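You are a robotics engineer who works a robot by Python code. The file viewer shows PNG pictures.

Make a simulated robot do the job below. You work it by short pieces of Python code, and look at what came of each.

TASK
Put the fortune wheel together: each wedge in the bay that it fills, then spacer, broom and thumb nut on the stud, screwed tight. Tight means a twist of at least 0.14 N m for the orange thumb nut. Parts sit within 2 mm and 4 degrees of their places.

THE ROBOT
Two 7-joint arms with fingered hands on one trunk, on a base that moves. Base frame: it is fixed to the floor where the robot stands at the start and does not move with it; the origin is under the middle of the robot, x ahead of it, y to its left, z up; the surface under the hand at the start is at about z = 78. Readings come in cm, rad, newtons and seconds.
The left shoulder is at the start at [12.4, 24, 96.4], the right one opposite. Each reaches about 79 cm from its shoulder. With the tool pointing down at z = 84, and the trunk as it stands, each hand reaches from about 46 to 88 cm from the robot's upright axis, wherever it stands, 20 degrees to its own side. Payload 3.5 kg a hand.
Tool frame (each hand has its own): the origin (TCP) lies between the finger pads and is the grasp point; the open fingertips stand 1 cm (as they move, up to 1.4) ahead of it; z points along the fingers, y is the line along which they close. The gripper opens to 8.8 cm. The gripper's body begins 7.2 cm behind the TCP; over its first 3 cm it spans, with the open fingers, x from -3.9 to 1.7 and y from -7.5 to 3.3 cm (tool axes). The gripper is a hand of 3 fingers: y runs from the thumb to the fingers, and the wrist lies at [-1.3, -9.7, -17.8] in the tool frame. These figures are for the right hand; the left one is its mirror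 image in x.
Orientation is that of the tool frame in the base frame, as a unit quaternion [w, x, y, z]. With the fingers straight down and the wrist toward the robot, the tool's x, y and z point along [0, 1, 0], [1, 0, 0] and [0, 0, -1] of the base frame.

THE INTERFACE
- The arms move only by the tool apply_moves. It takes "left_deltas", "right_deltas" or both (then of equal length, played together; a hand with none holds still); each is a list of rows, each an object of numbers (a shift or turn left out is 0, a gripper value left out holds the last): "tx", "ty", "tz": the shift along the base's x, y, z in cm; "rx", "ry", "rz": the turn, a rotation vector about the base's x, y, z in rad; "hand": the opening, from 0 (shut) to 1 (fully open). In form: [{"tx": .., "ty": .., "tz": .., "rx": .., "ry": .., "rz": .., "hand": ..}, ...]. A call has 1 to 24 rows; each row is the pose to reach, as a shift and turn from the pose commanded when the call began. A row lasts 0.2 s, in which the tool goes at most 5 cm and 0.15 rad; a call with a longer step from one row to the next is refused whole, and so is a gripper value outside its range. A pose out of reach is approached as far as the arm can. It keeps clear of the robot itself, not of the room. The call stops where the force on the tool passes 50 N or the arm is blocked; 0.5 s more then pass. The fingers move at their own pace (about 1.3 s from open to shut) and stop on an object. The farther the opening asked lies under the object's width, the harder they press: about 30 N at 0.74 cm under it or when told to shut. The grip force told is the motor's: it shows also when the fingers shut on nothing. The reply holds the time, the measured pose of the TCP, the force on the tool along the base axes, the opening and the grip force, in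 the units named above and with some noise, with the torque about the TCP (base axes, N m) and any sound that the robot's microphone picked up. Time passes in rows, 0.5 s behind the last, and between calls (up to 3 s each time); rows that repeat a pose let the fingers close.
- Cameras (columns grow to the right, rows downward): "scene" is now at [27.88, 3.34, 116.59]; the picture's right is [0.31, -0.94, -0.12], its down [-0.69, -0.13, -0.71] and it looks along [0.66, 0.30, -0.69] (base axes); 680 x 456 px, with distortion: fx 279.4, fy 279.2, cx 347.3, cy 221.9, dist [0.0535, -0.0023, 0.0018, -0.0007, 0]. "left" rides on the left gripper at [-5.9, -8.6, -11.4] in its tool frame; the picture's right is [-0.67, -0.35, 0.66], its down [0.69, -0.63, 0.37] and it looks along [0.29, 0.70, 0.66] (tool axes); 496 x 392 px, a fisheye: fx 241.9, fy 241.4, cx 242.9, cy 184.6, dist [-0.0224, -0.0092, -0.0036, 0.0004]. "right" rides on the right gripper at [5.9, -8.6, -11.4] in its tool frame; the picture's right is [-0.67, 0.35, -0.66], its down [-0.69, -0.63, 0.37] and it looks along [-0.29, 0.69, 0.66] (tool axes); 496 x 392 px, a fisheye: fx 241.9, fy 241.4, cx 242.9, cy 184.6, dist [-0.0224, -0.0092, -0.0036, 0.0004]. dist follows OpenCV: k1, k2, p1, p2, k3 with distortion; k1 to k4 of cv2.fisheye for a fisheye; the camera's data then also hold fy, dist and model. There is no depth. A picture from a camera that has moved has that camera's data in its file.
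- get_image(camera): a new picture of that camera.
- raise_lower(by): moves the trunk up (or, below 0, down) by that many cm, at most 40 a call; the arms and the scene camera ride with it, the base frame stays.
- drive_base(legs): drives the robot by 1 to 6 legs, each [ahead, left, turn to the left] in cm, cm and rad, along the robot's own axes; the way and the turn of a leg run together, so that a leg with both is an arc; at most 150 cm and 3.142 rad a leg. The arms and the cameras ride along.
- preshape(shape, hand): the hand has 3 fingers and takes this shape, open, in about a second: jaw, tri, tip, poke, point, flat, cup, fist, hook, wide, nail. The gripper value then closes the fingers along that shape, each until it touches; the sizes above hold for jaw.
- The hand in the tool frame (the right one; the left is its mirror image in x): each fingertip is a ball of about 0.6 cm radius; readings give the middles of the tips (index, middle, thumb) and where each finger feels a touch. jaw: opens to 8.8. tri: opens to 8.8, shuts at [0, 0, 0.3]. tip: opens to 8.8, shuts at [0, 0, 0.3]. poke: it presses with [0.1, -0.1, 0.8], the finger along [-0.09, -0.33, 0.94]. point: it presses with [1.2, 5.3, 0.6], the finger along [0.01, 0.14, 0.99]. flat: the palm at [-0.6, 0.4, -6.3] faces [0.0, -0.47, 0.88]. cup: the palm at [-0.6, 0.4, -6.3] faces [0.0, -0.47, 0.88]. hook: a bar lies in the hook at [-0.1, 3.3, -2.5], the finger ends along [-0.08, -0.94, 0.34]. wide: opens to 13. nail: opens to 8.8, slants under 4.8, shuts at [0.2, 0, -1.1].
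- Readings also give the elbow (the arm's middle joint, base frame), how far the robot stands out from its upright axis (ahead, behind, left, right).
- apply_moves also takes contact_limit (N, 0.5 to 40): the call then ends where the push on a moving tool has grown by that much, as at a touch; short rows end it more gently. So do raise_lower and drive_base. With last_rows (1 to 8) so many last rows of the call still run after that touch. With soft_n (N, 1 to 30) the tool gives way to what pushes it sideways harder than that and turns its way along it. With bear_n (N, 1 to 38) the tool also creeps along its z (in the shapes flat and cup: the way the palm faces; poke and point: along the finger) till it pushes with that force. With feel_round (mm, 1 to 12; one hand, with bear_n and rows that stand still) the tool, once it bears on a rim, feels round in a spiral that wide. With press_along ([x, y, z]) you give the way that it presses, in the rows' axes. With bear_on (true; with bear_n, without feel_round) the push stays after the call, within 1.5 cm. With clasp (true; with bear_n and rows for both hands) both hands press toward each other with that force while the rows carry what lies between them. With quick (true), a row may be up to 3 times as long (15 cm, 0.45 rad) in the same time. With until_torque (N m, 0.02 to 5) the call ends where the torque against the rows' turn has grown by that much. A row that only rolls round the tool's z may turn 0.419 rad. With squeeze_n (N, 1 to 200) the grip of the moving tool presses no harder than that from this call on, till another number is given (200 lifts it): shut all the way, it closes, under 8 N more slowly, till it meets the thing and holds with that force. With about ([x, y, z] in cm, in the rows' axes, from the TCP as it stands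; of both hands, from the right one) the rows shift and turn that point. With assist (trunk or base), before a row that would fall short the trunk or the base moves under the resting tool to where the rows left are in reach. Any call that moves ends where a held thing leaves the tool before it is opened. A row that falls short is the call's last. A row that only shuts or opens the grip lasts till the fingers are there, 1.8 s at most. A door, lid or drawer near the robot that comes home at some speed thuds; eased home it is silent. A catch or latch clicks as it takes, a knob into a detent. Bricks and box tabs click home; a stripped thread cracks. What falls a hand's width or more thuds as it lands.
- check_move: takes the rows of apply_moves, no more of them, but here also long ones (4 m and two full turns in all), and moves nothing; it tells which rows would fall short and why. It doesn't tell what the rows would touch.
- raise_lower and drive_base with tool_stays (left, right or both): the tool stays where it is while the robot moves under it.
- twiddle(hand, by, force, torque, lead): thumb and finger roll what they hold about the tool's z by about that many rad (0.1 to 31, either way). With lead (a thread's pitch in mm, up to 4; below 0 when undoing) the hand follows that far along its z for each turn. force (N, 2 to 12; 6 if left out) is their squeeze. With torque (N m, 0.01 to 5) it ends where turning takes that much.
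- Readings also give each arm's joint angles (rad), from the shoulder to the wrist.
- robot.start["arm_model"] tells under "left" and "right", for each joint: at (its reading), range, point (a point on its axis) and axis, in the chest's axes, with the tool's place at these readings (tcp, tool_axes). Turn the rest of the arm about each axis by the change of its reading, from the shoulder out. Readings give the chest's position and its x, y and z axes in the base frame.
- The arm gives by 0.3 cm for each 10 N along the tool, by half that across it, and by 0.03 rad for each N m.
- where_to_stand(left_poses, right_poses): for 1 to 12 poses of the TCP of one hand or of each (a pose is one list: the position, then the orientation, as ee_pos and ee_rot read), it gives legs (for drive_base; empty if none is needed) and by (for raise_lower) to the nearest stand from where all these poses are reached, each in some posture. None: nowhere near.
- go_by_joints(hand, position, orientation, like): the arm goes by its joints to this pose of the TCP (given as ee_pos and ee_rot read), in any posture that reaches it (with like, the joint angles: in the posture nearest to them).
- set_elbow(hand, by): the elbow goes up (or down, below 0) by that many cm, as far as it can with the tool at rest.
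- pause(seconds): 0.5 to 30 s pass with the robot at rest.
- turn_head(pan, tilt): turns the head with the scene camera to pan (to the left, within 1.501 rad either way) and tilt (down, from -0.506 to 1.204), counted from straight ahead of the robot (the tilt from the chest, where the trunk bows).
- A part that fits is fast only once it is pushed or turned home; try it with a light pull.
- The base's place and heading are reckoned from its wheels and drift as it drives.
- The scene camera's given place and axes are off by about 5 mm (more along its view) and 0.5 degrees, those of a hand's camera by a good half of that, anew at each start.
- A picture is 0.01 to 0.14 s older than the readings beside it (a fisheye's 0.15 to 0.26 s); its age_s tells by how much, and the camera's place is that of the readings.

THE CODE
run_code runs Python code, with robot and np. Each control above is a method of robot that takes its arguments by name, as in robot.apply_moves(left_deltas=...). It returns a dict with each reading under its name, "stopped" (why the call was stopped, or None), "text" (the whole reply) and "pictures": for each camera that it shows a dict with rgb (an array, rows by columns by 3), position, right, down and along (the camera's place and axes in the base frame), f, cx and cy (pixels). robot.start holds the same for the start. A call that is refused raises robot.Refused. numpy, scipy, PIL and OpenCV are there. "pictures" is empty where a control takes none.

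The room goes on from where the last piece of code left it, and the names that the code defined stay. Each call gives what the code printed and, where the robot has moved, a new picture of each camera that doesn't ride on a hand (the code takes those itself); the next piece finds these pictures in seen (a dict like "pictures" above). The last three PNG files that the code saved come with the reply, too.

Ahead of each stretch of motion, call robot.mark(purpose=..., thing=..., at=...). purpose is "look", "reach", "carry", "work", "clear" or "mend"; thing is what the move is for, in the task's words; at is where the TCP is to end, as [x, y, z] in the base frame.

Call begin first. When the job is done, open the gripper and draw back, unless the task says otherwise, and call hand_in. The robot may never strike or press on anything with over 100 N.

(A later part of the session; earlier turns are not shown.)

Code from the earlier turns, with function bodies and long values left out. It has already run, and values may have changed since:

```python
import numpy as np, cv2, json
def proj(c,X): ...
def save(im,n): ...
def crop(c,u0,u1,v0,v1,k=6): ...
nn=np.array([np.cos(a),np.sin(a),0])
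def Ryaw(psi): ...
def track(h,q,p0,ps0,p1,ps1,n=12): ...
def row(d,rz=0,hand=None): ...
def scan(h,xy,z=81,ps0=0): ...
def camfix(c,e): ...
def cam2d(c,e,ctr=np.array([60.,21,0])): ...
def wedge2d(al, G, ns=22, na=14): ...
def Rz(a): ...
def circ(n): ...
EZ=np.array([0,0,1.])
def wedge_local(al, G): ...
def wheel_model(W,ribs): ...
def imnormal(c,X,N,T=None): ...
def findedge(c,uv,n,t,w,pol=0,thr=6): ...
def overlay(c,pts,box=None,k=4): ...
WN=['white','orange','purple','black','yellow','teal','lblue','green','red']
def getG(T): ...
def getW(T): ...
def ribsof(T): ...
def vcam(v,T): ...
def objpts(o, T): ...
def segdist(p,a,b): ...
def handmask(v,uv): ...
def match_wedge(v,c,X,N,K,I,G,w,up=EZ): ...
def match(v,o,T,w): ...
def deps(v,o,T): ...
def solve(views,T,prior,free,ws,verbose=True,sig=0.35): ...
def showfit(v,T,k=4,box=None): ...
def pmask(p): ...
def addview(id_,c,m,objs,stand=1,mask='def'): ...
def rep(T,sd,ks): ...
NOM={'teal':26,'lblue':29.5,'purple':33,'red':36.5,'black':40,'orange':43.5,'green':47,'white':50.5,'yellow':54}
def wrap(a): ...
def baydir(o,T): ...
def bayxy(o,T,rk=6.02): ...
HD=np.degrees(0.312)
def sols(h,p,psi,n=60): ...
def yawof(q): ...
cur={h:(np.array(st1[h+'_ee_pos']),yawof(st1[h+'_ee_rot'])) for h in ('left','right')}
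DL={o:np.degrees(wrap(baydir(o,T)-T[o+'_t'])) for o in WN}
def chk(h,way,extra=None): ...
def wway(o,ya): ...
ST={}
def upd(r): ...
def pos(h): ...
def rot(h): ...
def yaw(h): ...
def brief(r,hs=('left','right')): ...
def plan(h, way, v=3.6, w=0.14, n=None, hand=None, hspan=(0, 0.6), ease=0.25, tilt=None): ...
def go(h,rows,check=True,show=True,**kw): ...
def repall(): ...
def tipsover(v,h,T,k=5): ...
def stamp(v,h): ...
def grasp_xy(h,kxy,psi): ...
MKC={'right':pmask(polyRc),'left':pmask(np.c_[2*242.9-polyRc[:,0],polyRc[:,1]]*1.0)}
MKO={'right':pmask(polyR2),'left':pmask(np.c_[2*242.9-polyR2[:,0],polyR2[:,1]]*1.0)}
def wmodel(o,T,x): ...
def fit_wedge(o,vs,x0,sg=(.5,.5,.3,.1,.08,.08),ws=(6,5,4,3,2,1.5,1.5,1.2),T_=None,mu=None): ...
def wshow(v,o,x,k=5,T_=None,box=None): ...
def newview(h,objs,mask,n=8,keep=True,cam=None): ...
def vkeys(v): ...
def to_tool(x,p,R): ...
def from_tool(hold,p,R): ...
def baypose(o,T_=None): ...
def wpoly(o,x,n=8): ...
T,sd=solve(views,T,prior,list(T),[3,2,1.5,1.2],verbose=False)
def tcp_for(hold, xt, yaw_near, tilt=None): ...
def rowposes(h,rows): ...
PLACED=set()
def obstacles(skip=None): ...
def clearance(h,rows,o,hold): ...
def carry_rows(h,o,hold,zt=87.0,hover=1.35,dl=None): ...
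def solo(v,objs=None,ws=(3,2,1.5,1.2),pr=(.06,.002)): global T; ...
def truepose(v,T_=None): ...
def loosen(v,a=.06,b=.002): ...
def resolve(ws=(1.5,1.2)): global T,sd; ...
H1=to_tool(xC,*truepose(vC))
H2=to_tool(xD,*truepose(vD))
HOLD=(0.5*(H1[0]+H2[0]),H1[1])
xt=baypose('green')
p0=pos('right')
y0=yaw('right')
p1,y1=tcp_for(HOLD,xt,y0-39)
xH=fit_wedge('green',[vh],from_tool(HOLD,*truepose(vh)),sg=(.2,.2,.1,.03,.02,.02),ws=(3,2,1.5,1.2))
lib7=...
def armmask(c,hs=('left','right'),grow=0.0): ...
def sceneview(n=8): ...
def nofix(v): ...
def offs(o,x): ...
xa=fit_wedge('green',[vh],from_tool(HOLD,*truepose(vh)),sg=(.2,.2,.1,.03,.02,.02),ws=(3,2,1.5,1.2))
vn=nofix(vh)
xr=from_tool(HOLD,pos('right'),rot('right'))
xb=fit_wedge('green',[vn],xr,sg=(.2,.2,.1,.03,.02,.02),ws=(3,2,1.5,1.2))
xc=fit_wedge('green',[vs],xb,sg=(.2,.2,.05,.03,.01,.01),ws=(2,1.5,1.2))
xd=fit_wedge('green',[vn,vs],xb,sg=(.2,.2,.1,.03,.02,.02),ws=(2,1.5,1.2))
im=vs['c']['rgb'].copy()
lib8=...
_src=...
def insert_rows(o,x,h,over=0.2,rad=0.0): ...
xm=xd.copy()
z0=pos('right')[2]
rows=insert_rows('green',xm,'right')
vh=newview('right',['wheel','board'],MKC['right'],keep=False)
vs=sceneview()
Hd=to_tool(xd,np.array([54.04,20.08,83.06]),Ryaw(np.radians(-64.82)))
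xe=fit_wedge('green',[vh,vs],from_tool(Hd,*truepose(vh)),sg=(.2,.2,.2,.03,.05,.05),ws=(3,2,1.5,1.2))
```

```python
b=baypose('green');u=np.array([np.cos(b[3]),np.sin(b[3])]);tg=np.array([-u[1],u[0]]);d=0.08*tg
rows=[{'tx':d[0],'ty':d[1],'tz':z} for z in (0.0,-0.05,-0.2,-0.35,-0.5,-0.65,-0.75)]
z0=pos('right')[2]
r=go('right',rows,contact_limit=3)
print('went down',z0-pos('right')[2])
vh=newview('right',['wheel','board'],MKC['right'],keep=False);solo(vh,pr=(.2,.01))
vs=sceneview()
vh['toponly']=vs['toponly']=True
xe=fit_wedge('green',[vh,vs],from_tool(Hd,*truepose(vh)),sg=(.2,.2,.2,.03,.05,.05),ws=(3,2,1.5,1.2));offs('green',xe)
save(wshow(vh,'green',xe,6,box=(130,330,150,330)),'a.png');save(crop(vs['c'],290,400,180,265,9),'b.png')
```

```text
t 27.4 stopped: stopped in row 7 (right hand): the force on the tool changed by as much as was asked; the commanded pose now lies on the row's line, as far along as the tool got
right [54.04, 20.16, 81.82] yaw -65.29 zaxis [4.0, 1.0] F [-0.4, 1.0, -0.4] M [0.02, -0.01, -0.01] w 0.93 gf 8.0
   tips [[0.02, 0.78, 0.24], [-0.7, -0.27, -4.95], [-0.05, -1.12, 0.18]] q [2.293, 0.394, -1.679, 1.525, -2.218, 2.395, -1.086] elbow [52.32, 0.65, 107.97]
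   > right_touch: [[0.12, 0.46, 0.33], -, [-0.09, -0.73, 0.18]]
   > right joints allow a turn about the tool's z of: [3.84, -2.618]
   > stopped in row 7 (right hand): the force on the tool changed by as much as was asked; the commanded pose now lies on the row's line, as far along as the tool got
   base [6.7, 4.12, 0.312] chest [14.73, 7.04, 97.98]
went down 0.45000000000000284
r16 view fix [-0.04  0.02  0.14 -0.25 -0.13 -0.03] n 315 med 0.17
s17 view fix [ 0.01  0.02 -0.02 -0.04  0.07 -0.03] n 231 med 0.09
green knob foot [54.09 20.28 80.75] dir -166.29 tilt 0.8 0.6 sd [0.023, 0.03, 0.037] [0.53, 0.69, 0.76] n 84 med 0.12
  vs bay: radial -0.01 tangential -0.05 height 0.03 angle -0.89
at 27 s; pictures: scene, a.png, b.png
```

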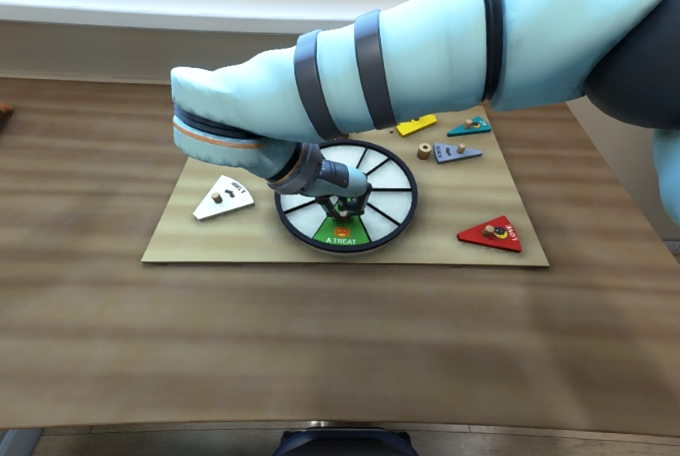

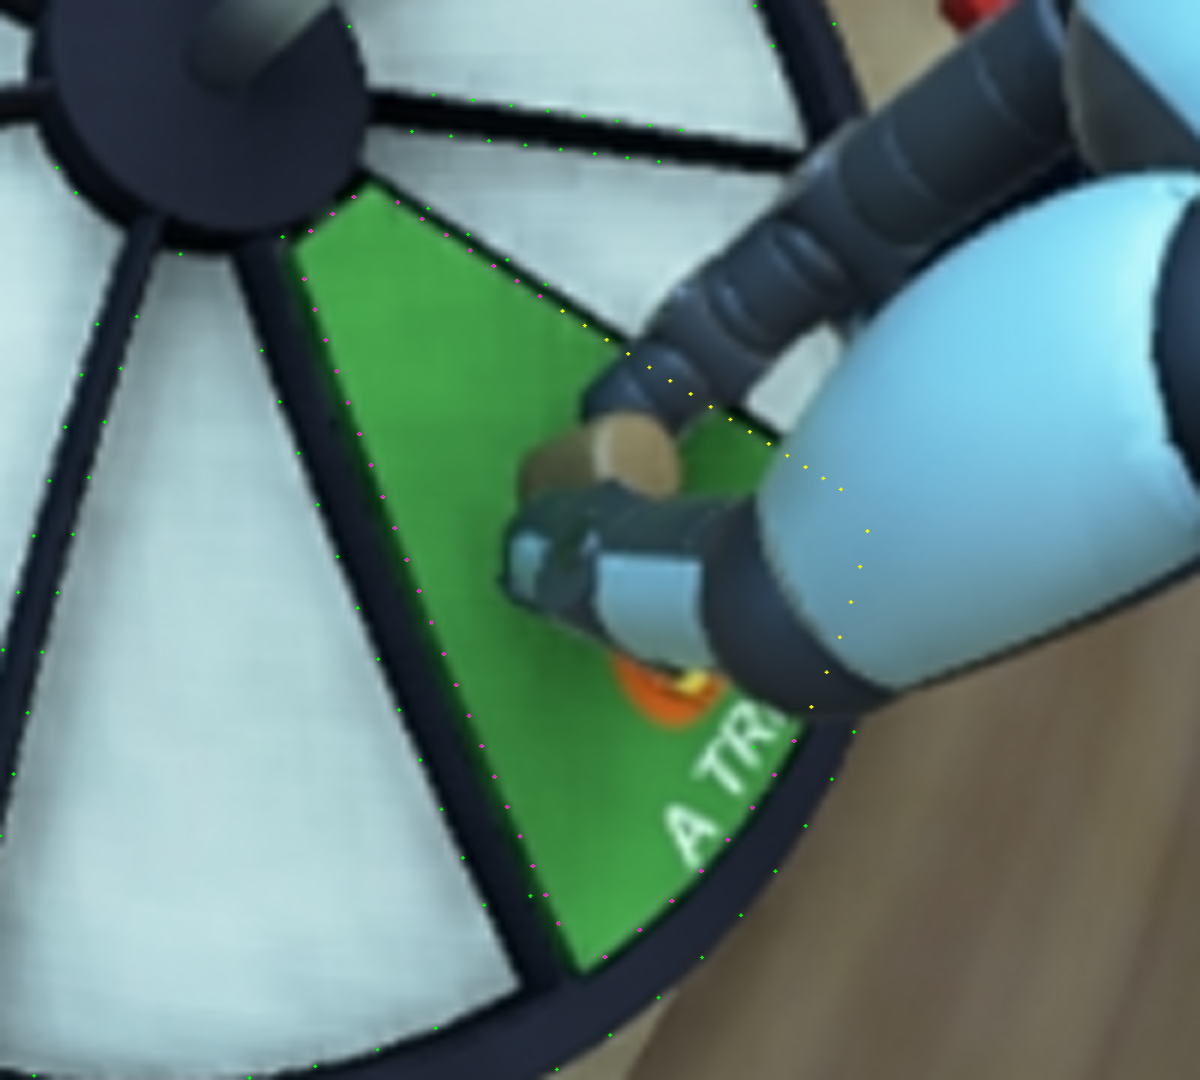

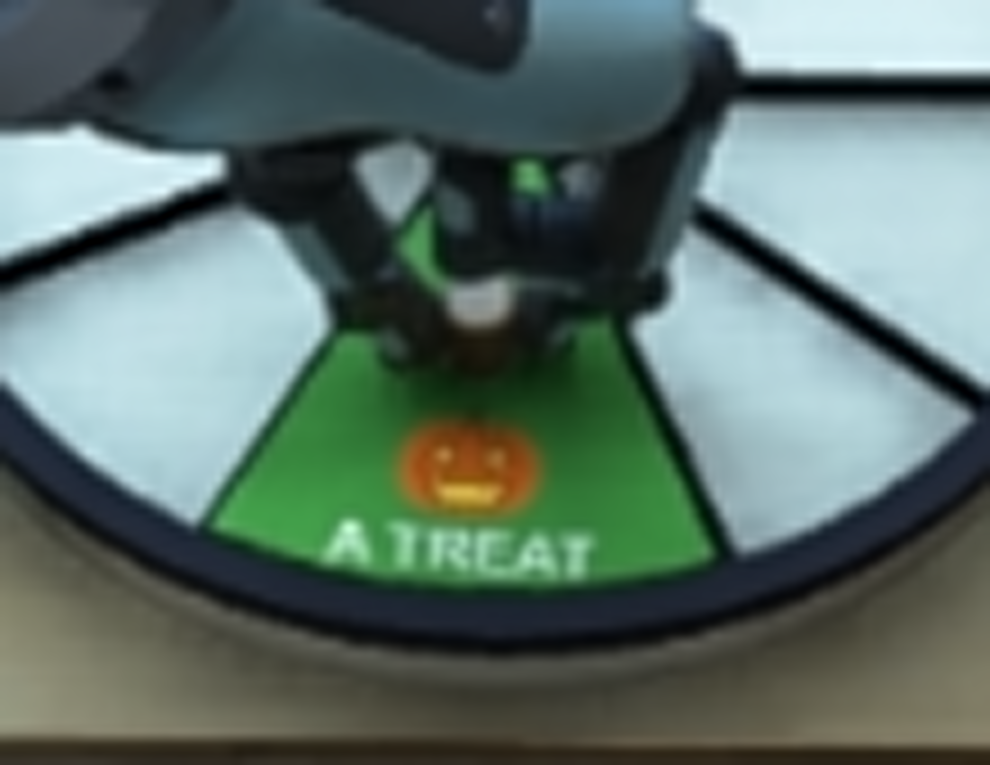

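```python
lib9=r'''
def addtail(rows,dz=(0.22,0.38,0.45)):
    last=rows[-1]
    for d in dz: r=dict(last);r['tz']=round(last['tz']-d,4);rows.append(r)
    return rows
def tipclear(h,rows,open_y=1.9,skip=None):
    best={};sx=1 if h=='right' else -1
    pts=[((0,open_y,0.3),0.8),((0,-open_y,0.3),0.8),((0,open_y+1.4,-2.2),1.1),((0,-open_y-1.4,-1.8),1.1),((-0.75*sx,-0.3,-4),0.9),((-1*sx,2.4,-3.5),1.1)]
    for p,R in rowposes(h,rows)[1:]:
        for q,rr in pts:
            X=p+R@np.array(q)
            for nme,ox,oy,ro,zt in obstacles(skip):
                d=np.hypot(max(0,np.hypot(X[0]-ox,X[1]-oy)-ro),max(0,X[2]-zt))-rr;best[nme]=min(best.get(nme,99),d)
    return sorted([(round(float(v),1),k) for k,v in best.items()])[:3]
def sillclear(h,rows):
    sx=1 if h=='right' else -1;m=-99
    for p,R in rowposes(h,rows):
        for q,rr in [((5.9*sx,-8.6,-11.4),3),((-1.3*sx,-9.7,-17.8),5),((0,3.3,-6.5),1.6),((0,0,-10),3.5)]:
            m=max(m,(p+R@np.array(q))@nn+rr)
    return round(float(m),1)
GOFF={'right':np.array([0.08,0.0,1.3]),'left':np.array([-0.08,0.0,1.3])}
def reach_rows(h,o,psi,up=2.6,zt=87.5,hand=0.31,v=4.2):
    p0=pos(h);y0=yaw(h);kf=np.array([T[o+'_x'],T[o+'_y'],T['zb']+T['th']])
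    g=kf-Ryaw(np.radians(psi))@GOFF[h];d=g-p0;f=lambda a,z:np.r_[p0[:2]+a*d[:2],z];dy=psi-y0
    way=[(f(0,p0[2]+up),y0),(f(0.18,zt-0.7),y0+.15*dy),(f(0.5,zt),y0+.55*dy),(f(0.88,g[2]+4.5),y0+.95*dy),(g+[0,0,2.2],psi),(g+[0,0,0.45],psi)]
    rows=addtail(plan(h,way,v=v,w=0.145,hand=(hand,hand)))
    print('grasp',np.round(g,2),'rows',len(rows),'tips',tipclear(h,rows),'sill n',sillclear(h,rows))
    return rows,g
def others(o=None): return [k for k in WN if k not in PLACED and k!=o]+[k for k in ('nut','spacer') if k not in PLACED and k!=o]
def bayok(X,I,ang,rr,uv,also=()):
    ok=np.ones(len(X),bool)
    ctr=np.array([T['w_x'],T['w_y']])
    for o in list(PLACED&set(WN))+list(also):
        da=np.abs(wrap(ang-baydir(o,T)));inside=da<np.radians(NOM[o]/2)+np.where(I==3,0.002,0.03)
        ok&=~(inside&(I!=1))
    return ok
def handview(h,closed,o=None,also=(),keep=False,pr=(.2,.01),objs=None):
    v=newview(h,objs or (['wheel','board']+others(o)),(MKC if closed else MKO)[h],keep=keep)
    pl=set(PLACED)|set(also);bd=[(baydir(k,T),np.radians(NOM[k]/2)) for k in pl if k in WN]
    def ok(X,I,ang,rr,uv):
        m=np.ones(len(X),bool)
        for a,al in bd: m&=~((np.abs(wrap(ang-a))<al+np.where(I==3,0.002,0.03))&(I!=1))
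        return m
    v['wheelok']=ok;solo(v,pr=pr,ws=(4,3,2,1.5,1.2));print('   hand at picture minus reading',np.round(truepose(v)[0]-pos(h),2))
    return v
def sceneview(also=(),n=8):
    v=newview(None,['wheel','board'],None,n=n,cam='scene',keep=False);v['mask']=armmask(vcam(v,T))
    bd=[(baydir(k,T),np.radians(NOM[k]/2)) for k in set(PLACED)|set(also) if k in WN]
    def ok(X,I,ang,rr,uv):
        m=np.ones(len(X),bool)
        for a,al in bd: m&=~((np.abs(wrap(ang-a))<al+np.where(I==3,0.002,0.03))&(I!=1))
        return m
    v['wheelok']=ok;solo(v);return v
def lying(o): return np.array([T[o+'_x'],T[o+'_y'],T['zb']+T['th'],T[o+'_t'],0,0])
FLAT=(.4,.4,.02,.1,.002,.002)
'''
exec(lib9)
PLACED.add('green')
for o in WN: DL[o]=np.degrees(wrap(baydir(o,T)-T[o+'_t']))
cur['right']=(pos('right'),yaw('right'))
print(chk('right',[(pos('right')+[0,0,5],yaw('right'))]+wway('lblue',-72-HD)))
robot.mark(purpose="clear",thing="green wedge",at=list(pos('right')+[0,0,3]))
r=go('right',[{'hand':0.29}],check=False)
rows,g=reach_rows('right','lblue',-72)
robot.mark(purpose="reach",thing="light blue wedge",at=list(g))
r=go('right',rows)
vB=handview('right',False,keep=True);loosen(vB)
xB=fit_wedge('lblue',[vB],lying('lblue'),sg=FLAT);print('in tool',to_tool(xB,*truepose(vB))[0],to_tool(xB,pos('right'),rot('right'))[0])
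save(wshow(vB,'lblue',xB,3,box=(0,400,0,392)),'a.png')
```

```text
every row is in reach
t 28.9 stopped: None
right [54.04, 20.16, 81.77] yaw -65.29 zaxis [4.0, 1.0] F [0.2, -0.5, -0.5] M [0.02, -0.02, 0.02] w 2.84 gf 0.0
   tips [[0.01, 1.99, 0.3], [-0.67, -0.34, -3.95], [-0.01, -1.88, 0.15]] q [2.292, 0.394, -1.679, 1.525, -2.218, 2.393, -1.084] elbow [52.32, 0.65, 107.97]
   > left_mean force: [0.02, -0.11, -0.17]
   > right_mean force: [-0.17, -0.06, 0.21]
   > right joints allow a turn about the tool's z of: [3.84, -2.618]
   base [6.7, 4.12, 0.312] chest [14.73, 7.04, 97.99]
grasp [74.96  5.42 80.82] rows 14 tips [(0.6, 'green'), (0.6, 'lblue'), (1.7, 'spacer')] sill n 82.0
t 31.9 stopped: None
right [75.24, 5.52, 80.97] yaw -71.94 zaxis [-0.0, 2.0] F [0.0, 0.2, -0.4] M [0.03, 0.03, 0.0] w 2.79 gf 0.0
   tips [[-0.08, 1.89, 0.3], [-0.67, -0.34, -3.95], [-0.05, -2.02, 0.1]] q [2.189, 0.747, -1.897, 1.25, -2.257, 2.131, -1.456] elbow [56.47, -9.82, 107.21]
   > right joints allow a turn about the tool's z of: [0.873, -2.094]
   base [6.7, 4.12, 0.312] chest [14.77, 6.96, 98.06]
r18 view fix [ 0.09  0.03 -0.02  0.12 -0.25  0.18] n 418 med 0.21
   hand at picture minus reading [-0.03 -0.01  0.04]
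lblue knob foot [75.03  5.43 79.52] dir 107.59 tilt 0.0 0.0 sd [0.028, 0.016, 0.02] [0.56, 0.11, 0.11] n 64 med 0.08
in tool [-0.2   0.03  1.49] [-0.23  0.02  1.45]
at 32 s; pictures: scene, a.png
```

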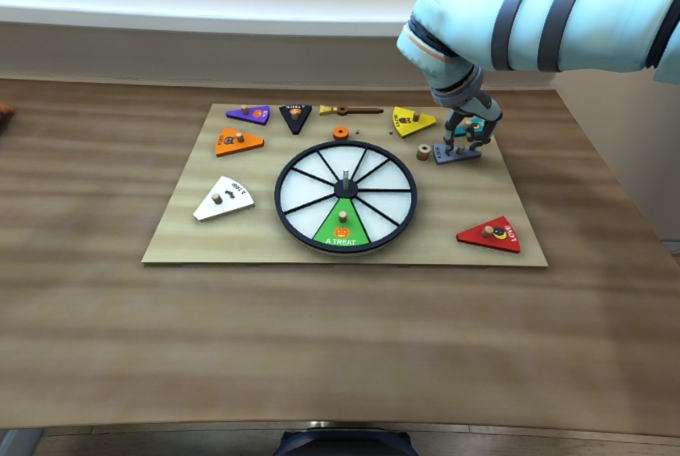

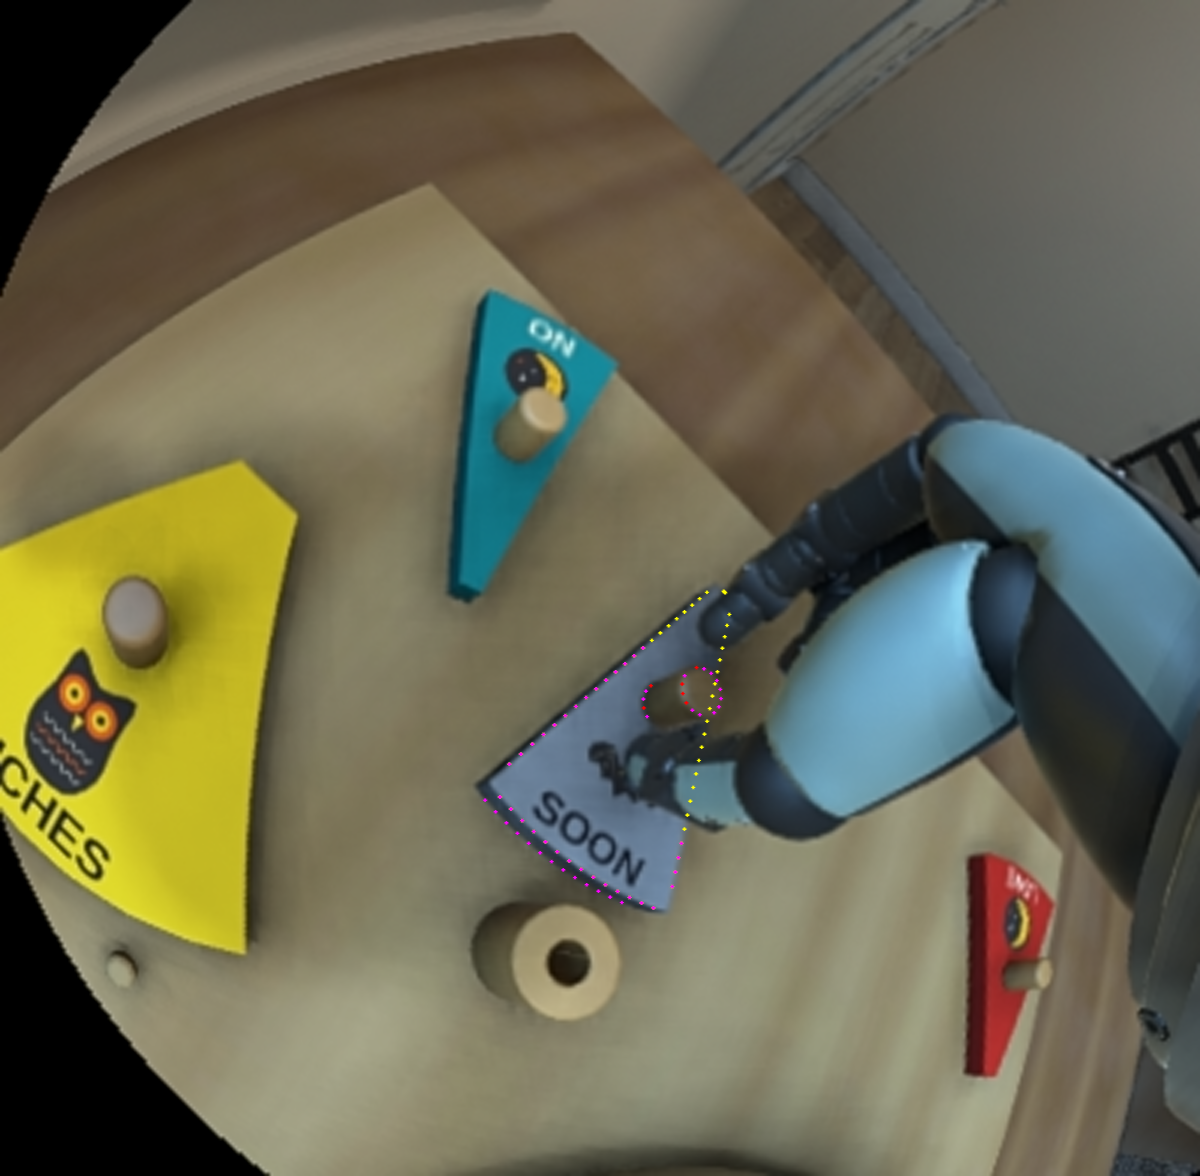

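```python
lib10=r'''
def close_on(h,o,v,x,tol=0.1,goff=None):
    goff=GOFF[h] if goff is None else goff
    t=to_tool(x,*truepose(v))[0];e=t-goff;e[1]*=0.8
    d=rot(h)@e
    if np.abs(e).max()<tol: rows=[{'hand':0.0}]
    else: rows=[{'tx':d[0],'ty':d[1],'tz':d[2],'hand':0.27},{'tx':d[0],'ty':d[1],'tz':d[2],'hand':0.0}]
    print('correction',np.round(d,2))
    return go(h,rows,check=False,squeeze_n=8)
def measure_hold(h,o,x,box=None):
    v=handview(h,True,o);x=np.array(x);x[:2]=pos(h)[:2]+(rot(h)@GOFF[h])[:2]
    xc=fit_wedge(o,[v],x,sg=(.3,.3,.02,.1,.004,.004));H=to_tool(xc,*truepose(v));print('in tool',H[0])
    save(wshow(v,o,xc,5,box=box or ((110,330,130,350) if h=='right' else (156,376,130,350))),'a.png');return H,v
'''
exec(lib10)
r=close_on('right','lblue',vB,xB)
HOLD,vC=measure_hold('right','lblue',xB)
```

```text
correction [-0.26 -0.11 -0.19]
t 33.7 stopped: None
right [74.89, 5.29, 80.67] yaw -71.94 zaxis [-0.0, 2.0] F [0.7, 1.0, -0.2] M [0.01, 0.0, 0.01] w 0.92 gf 7.7
   tips [[0.13, 0.62, 0.31], [-0.8, -0.29, -4.43], [0.01, -1.21, 0.12]] q [2.185, 0.754, -1.894, 1.269, -2.258, 2.129, -1.44] elbow [56.5, -9.92, 107.17]
   > right_touch: [[0.21, 0.33, 0.29], -, [0.05, -0.8, 0.18]]
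   > right joints allow a turn about the tool's z of: [0.873, -2.094]
   base [6.7, 4.12, 0.312] chest [14.77, 6.96, 98.06]
r19 view fix [ 0.1   0.06  0.12 -0.01 -0.15  0.13] n 352 med 0.20
   hand at picture minus reading [-0.1  -0.1  -0.05]
lblue knob foot [75.05  5.58 79.52] dir 110.15 tilt 0.0 0.0 sd [0.03, 0.016, 0.02] [0.58, 0.23, 0.23] n 49 med 0.12
in tool [ 0.37 -0.29  1.1 ]
at 34 s; pictures: scene, a.png
```

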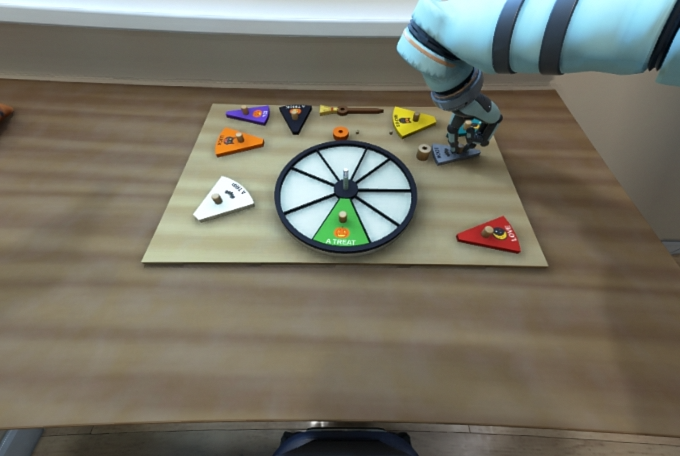

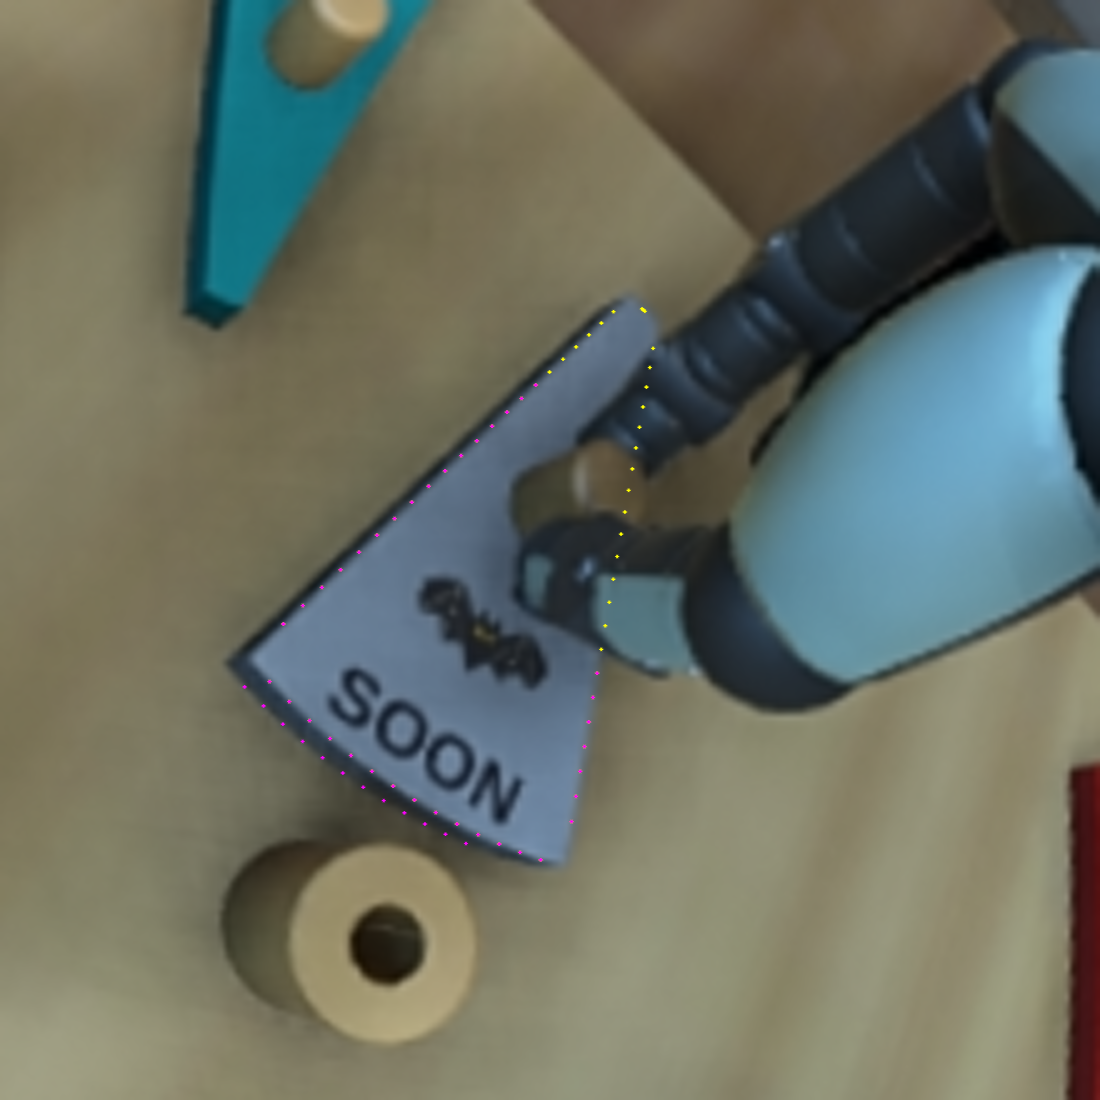

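```python
lib11=r'''
def carry_rows(h,o,hold,zt=86.6,hover=1.05,dl=None,up=2.8,bulge=(0,0),w=0.146,v=3.2):
    xt=baypose(o);xt[2]+=hover;p0=pos(h);y0=yaw(h)
    p1,y1=tcp_for(hold,xt,y0+(DL[o] if dl is None else dl))
    d=p1-p0;f=lambda a,z:(np.r_[p0[:2]+a*d[:2]+np.array(bulge)*4*a*(1-a),z]);dy=y1-y0
    way=[(f(0,p0[2]+up),y0+0.01*dy),(f(0.15,zt-0.9),y0+0.15*dy),(f(0.5,zt),y0+0.55*dy),(f(0.9,zt-0.9),y0+0.95*dy),(p1+[0,0,0.45],y1)]
    rows=addtail(plan(h,way,v=v,w=w))
    print('target',np.round(p1,2),round(y1,1),'rows',len(rows),'clear',clearance(h,rows,o,hold),'tips',tipclear(h,rows,1.0,o),'sill n',sillclear(h,rows))
    return rows,p1,y1
def hover_check(h,o,hold,toponly=False,tl=.012,zs=.05):
    vh=handview(h,True,o,also=[o]);vs=sceneview(also=[o]);vh['toponly']=vs['toponly']=toponly
    x0=from_tool(hold,*truepose(vh));sg=(.15,.15,zs,.03,tl,tl)
    xa=fit_wedge(o,[vh],x0,sg=sg,ws=(3,2,1.5,1.2));offs(o,xa);print('   in tool',to_tool(xa,*truepose(vh))[0])
    try:
        xs=fit_wedge(o,[vs],xa,sg=(.15,.15,.03,.03,.005,.005),ws=(2,1.5,1.2));offs(o,xs)
    except Exception as e: print('scene: none',e)
    x=fit_wedge(o,[vh,vs],x0,sg=sg,ws=(3,2,1.5,1.2));offs(o,x)
    save(wshow(vh,o,x,5,box=(100,330,120,350) if h=='right' else (156,386,120,350)),'a.png')
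    u,v_=proj(vcam(vs,T),x[:3]);u=int(u);v_=int(v_);save(wshow(vs,o,x,9,box=(u-55,u+55,v_-45,v_+45)),'b.png')
    return x,xa,vh,vs
'''
exec(lib11)
rows,p1,y1=carry_rows('right','lblue',HOLD)
print(robot.check_move(right_deltas=rows[:24])['text'])
```

```text
target [56.75 16.96 82.86] 50.8 rows 22 clear [(np.float64(0.8), 'spacer'), (1.6, 'stud'), (2.1, 'green')] tips [(1.9, 'stud'), (2.8, 'green'), (2.9, 'spacer')] sill n 81.9
every row is in reach
right fingertips at the last pose, as now bent (base frame): [[57.0, 17.6, 82.6], [57.0, 16.3, 87.3], [55.9, 16.1, 82.6]]
at 34 s; pictures: scene
```

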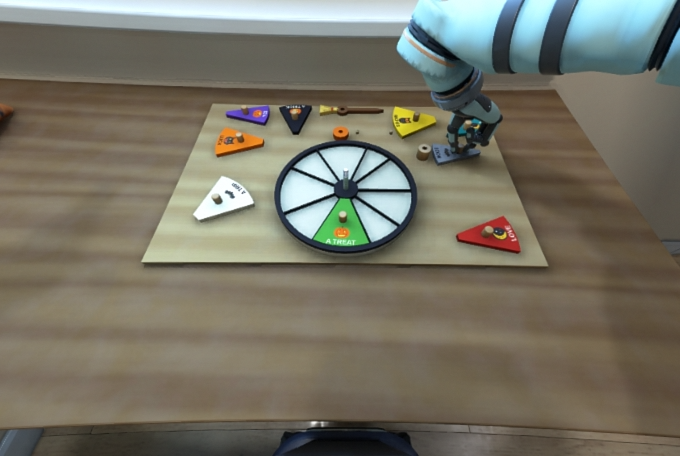

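```python
rows,p1,y1=carry_rows('right','lblue',HOLD,hover=1.15)
robot.mark(purpose="carry",thing="light blue wedge",at=[p1[0],p1[1],p1[2]-1.15])
r=go('right',rows)
if r and r['stopped'] is None: x,xa,vh,vs=hover_check('right','lblue',HOLD)
```

```text
target [56.75 16.96 82.96] 50.8 rows 22 clear [(np.float64(0.8), 'spacer'), (1.6, 'stud'), (2.1, 'green')] tips [(1.9, 'stud'), (2.8, 'green'), (2.9, 'spacer')] sill n 81.9
t 38.4 stopped: None
right [56.63, 16.93, 82.98] yaw 50.95 zaxis [0.0, 0.0] F [0.9, 0.1, -0.5] M [-0.01, 0.0, 0.04] w 0.75 gf 3.2
   tips [[0.07, 0.8, 0.28], [-0.66, -0.18, -4.86], [0.08, -1.17, 0.17]] q [2.155, 1.063, -1.607, 2.185, -2.307, 1.154, -2.229] elbow [55.62, -19.21, 108.43]
   > right_touch: [[0.25, 0.43, 0.27], -, [0.24, -0.68, 0.13]]
   > right joints allow a turn about the tool's z of: [5.934, -0.524]
   base [6.7, 4.12, 0.312] chest [14.85, 6.85, 97.96]
r20 view fix [ 0.07 -0.04  0.15 -0.    0.04  0.27] n 788 med 0.14
   hand at picture minus reading [ 0.14  0.08 -0.04]
s21 view fix [ 0.02  0.01 -0.01 -0.03  0.06 -0.01] n 265 med 0.10
lblue knob foot [56.18 17.02 81.84] dir -127.31 tilt -0.0 -0.2 sd [0.035, 0.024, 0.046] [0.64, 0.62, 0.65] n 43 med 0.17
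  vs bay: radial 0.02 tangential -0.12 height 1.13 angle -0.19
   in tool [ 0.47 -0.37  1.09]
lblue knob foot [56.18 17.03 81.84] dir -127.31 tilt -0.0 -0.2 sd [0.128, 0.109, 0.03] [1.72, 0.29, 0.29] n 3 med 0.01
  vs bay: radial 0.01 tangential -0.12 height 1.13 angle -0.19
lblue knob foot [56.18 17.02 81.85] dir -127.31 tilt -0.0 -0.2 sd [0.035, 0.024, 0.045] [0.64, 0.58, 0.62] n 46 med 0.13
  vs bay: radial 0.01 tangential -0.12 height 1.13 angle -0.19
at 38 s; pictures: scene, a.png, b.png
```

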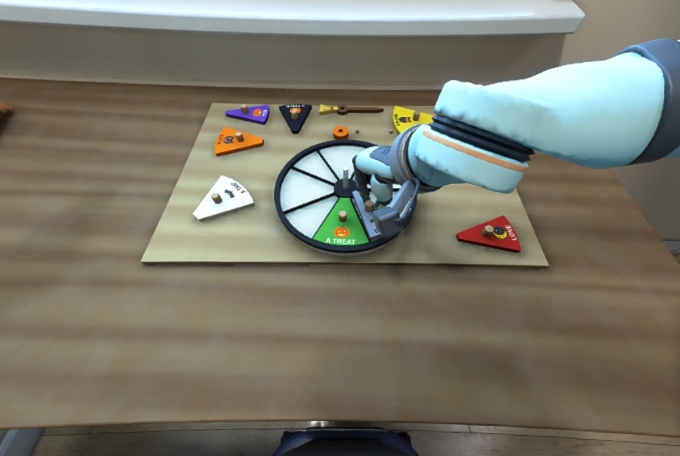

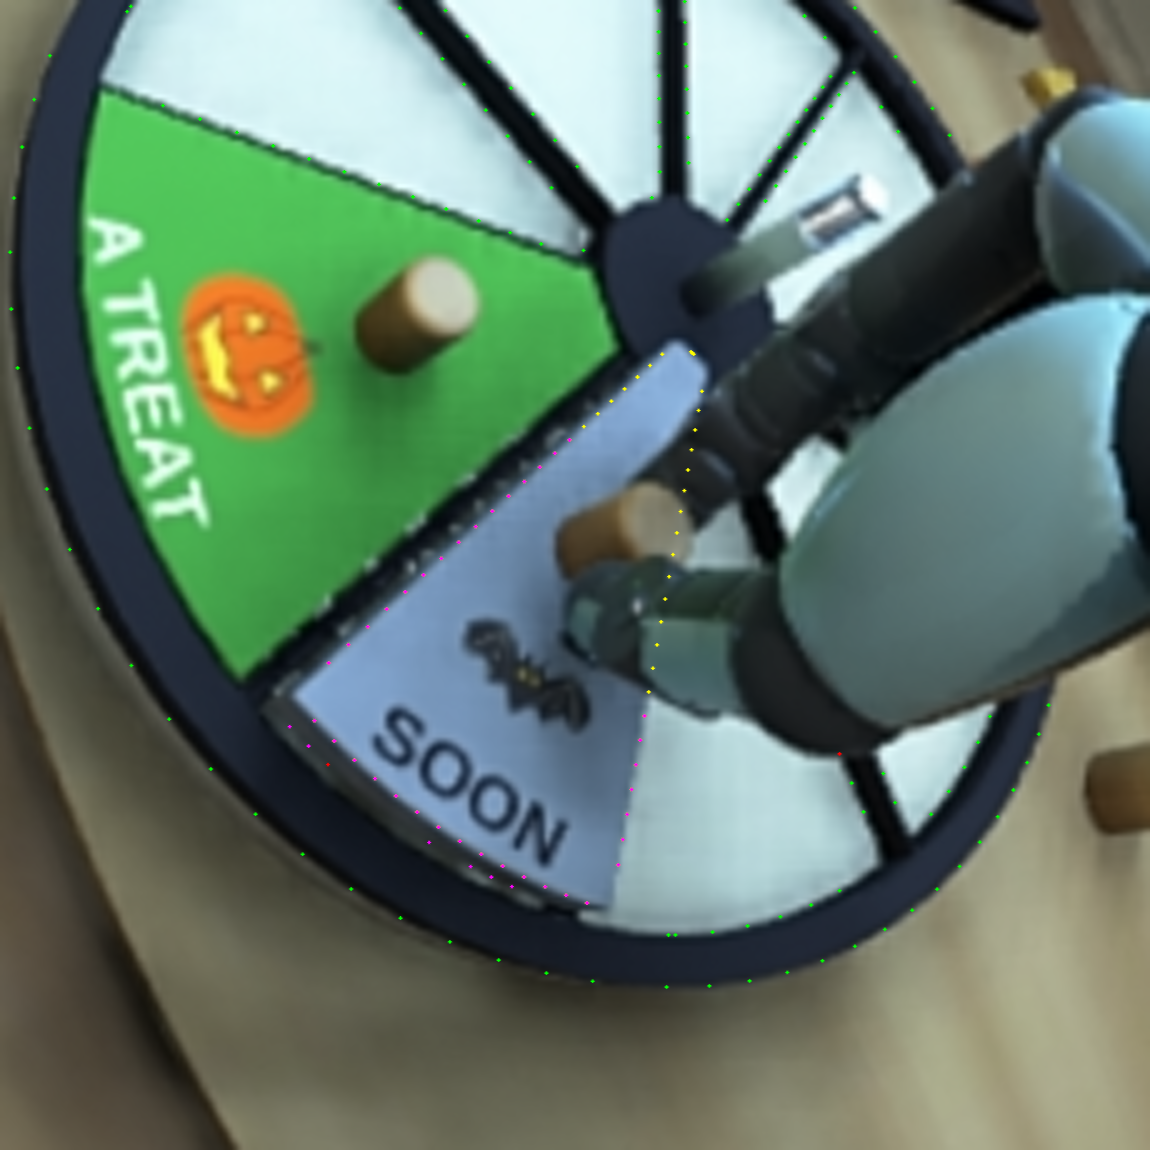

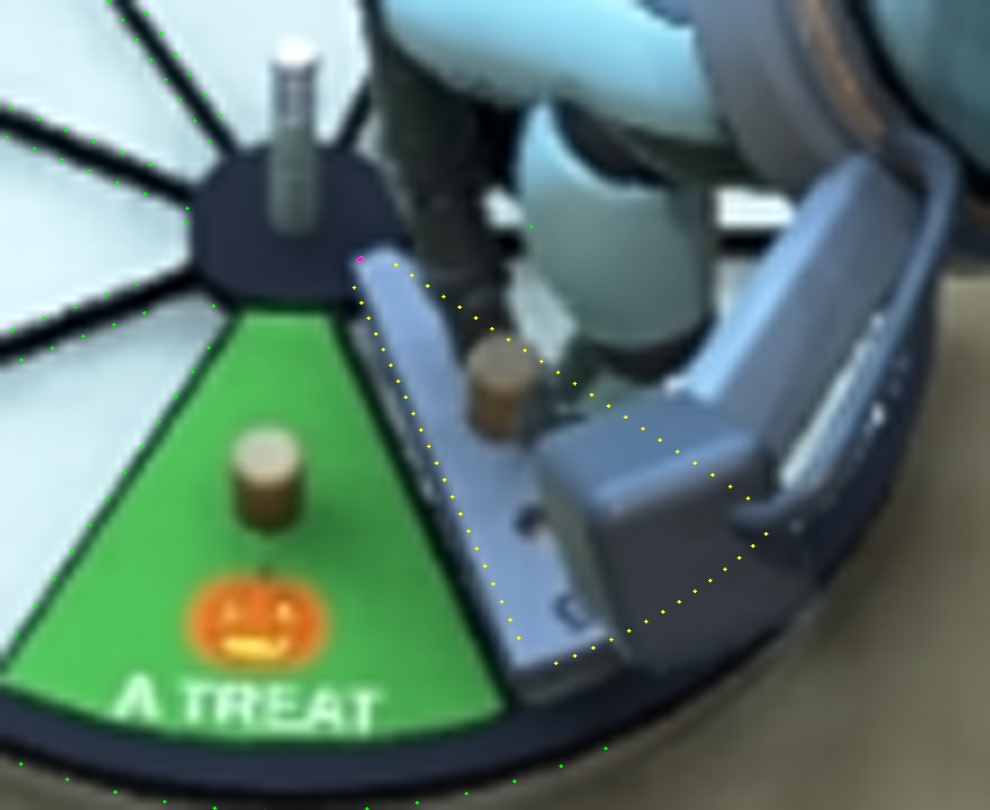

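```python
u,v_=[int(a) for a in proj(vcam(vs,T),x[:3])]
m=np.ones((456,680),np.uint8);pp=np.array([(330,230),(400,240),(440,330),(470,460),(530,520),(600,640),(620,720),(480,720),(330,330)])/9+[u-55,v_-45]
cv2.fillPoly(m,[np.round(pp).astype(np.int32)],0);vs['mask']=m
xs=fit_wedge('lblue',[vs],xa,sg=(.15,.15,.03,.03,.005,.005),ws=(2,1.5,1.2));offs('lblue',xs)
x=fit_wedge('lblue',[vh,vs],xa,sg=(.15,.15,.05,.03,.015,.015),ws=(2,1.5,1.2));offs('lblue',x)
save(wshow(vs,'lblue',x,12,box=(u-35,u+35,v_-30,v_+40)),'b.png')
```

```text
lblue knob foot [56.22 17.02 81.85] dir -127.67 tilt -0.0 -0.1 sd [0.114, 0.104, 0.03] [1.64, 0.29, 0.28] n 9 med 0.19
  vs bay: radial -0.01 tangential -0.09 height 1.13 angle -0.55
lblue knob foot [56.17 17.02 81.86] dir -127.52 tilt -0.2 -0.2 sd [0.038, 0.026, 0.045] [0.66, 0.66, 0.73] n 53 med 0.15
  vs bay: radial 0.02 tangential -0.13 height 1.14 angle -0.40
at 38 s; pictures: b.png
```

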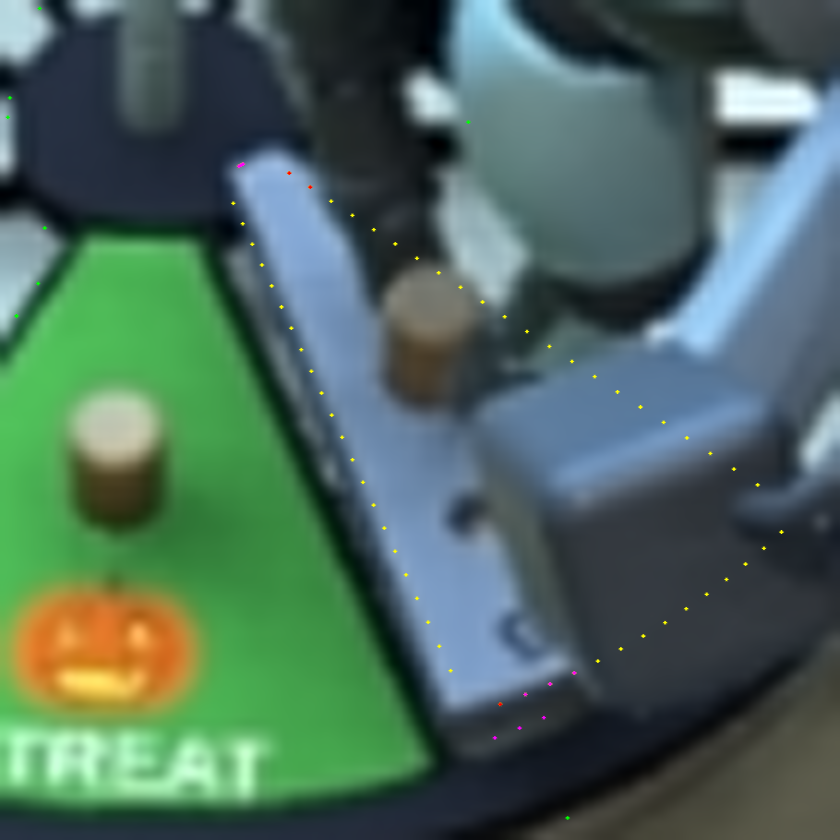

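```python
lib12=r'''
def insert(h,o,x,hold,over=0.2,lim=3,step=0.2,rad=0.0):
    b=baypose(o);u=np.array([np.cos(b[3]),np.sin(b[3])]);d=b[:3]-x[:3];d[:2]+=rad*u;da=wrap(b[3]-x[3])
    tot=-d[2]+over;zs=np.r_[0.03,0.12,np.linspace(0.12,tot,int(np.ceil((tot-0.12)/step))+1)[1:]] if tot>0.3 else np.array([0.03,tot/2,tot])
    rows=[{'tx':float(d[0]),'ty':float(d[1]),'tz':float(-z),'rz':float(da)} for z in zs]
    z0=pos(h)[2];r=go(h,rows,contact_limit=lim);print('went down %.2f of %.2f'%(z0-pos(h)[2],-d[2]))
    return hover_check(h,o,hold,toponly=True,tl=.03,zs=.12)
'''
exec(lib12)
HOLD=to_tool(x,*truepose(vh))
x,xa,vh,vs=insert('right','lblue',x,HOLD)
```

```text
t 40.1 stopped: stopped in row 6 (right hand): the force on the tool changed by as much as was asked; the commanded pose now lies on the row's line, as far along as the tool got
right [56.78, 16.95, 82.57] yaw 50.95 zaxis [0.0, 0.0] F [1.2, -0.5, 1.0] M [0.03, 0.02, -0.02] w 0.73 gf 5.5
   tips [[0.13, 0.72, 0.25], [-0.78, -0.27, -4.89], [0.08, -1.17, 0.17]] q [2.147, 1.063, -1.611, 2.183, -2.318, 1.148, -2.227] elbow [55.85, -19.09, 108.02]
   > right_touch: [[0.2, 0.37, 0.37], -, [0.26, -0.68, 0.12]]
   > right joints allow a turn about the tool's z of: [6.109, -0.524]
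   > stopped in row 6 (right hand): the force on the tool changed by as much as was asked; the commanded pose now lies on the row's line, as far along as the tool got
   base [6.7, 4.12, 0.312] chest [14.86, 6.86, 97.95]
went down 0.41 of 1.14
r22 view fix [-0.07  0.07  0.16  0.05 -0.22  0.33] n 761 med 0.14
   hand at picture minus reading [ 0.03  0.02 -0.2 ]
s23 view fix [ 0.02  0.01 -0.   -0.04  0.07 -0.01] n 267 med 0.10
lblue knob foot [56.25 17.09 81.3 ] dir -128.46 tilt 0.1 0.0 sd [0.094, 0.052, 0.108] [1.36, 1.57, 1.68] n 14 med 0.32
  vs bay: radial -0.09 tangential -0.10 height 0.58 angle -1.34
   in tool [ 0.51 -0.25  1.07]
lblue knob foot [56.28 17.12 81.3 ] dir -128.46 tilt 0.1 0.0 sd [0.127, 0.111, 0.03] [1.72, 0.29, 0.29] n 3 med 0.07
  vs bay: radial -0.13 tangential -0.10 height 0.58 angle -1.34
lblue knob foot [56.27 17.11 81.32] dir -128.48 tilt 0.6 -0.3 sd [0.092, 0.048, 0.102] [1.35, 1.3, 1.55] n 16 med 0.20
  vs bay: radial -0.11 tangential -0.10 height 0.60 angle -1.36
at 40 s; pictures: scene, a.png, b.png
```

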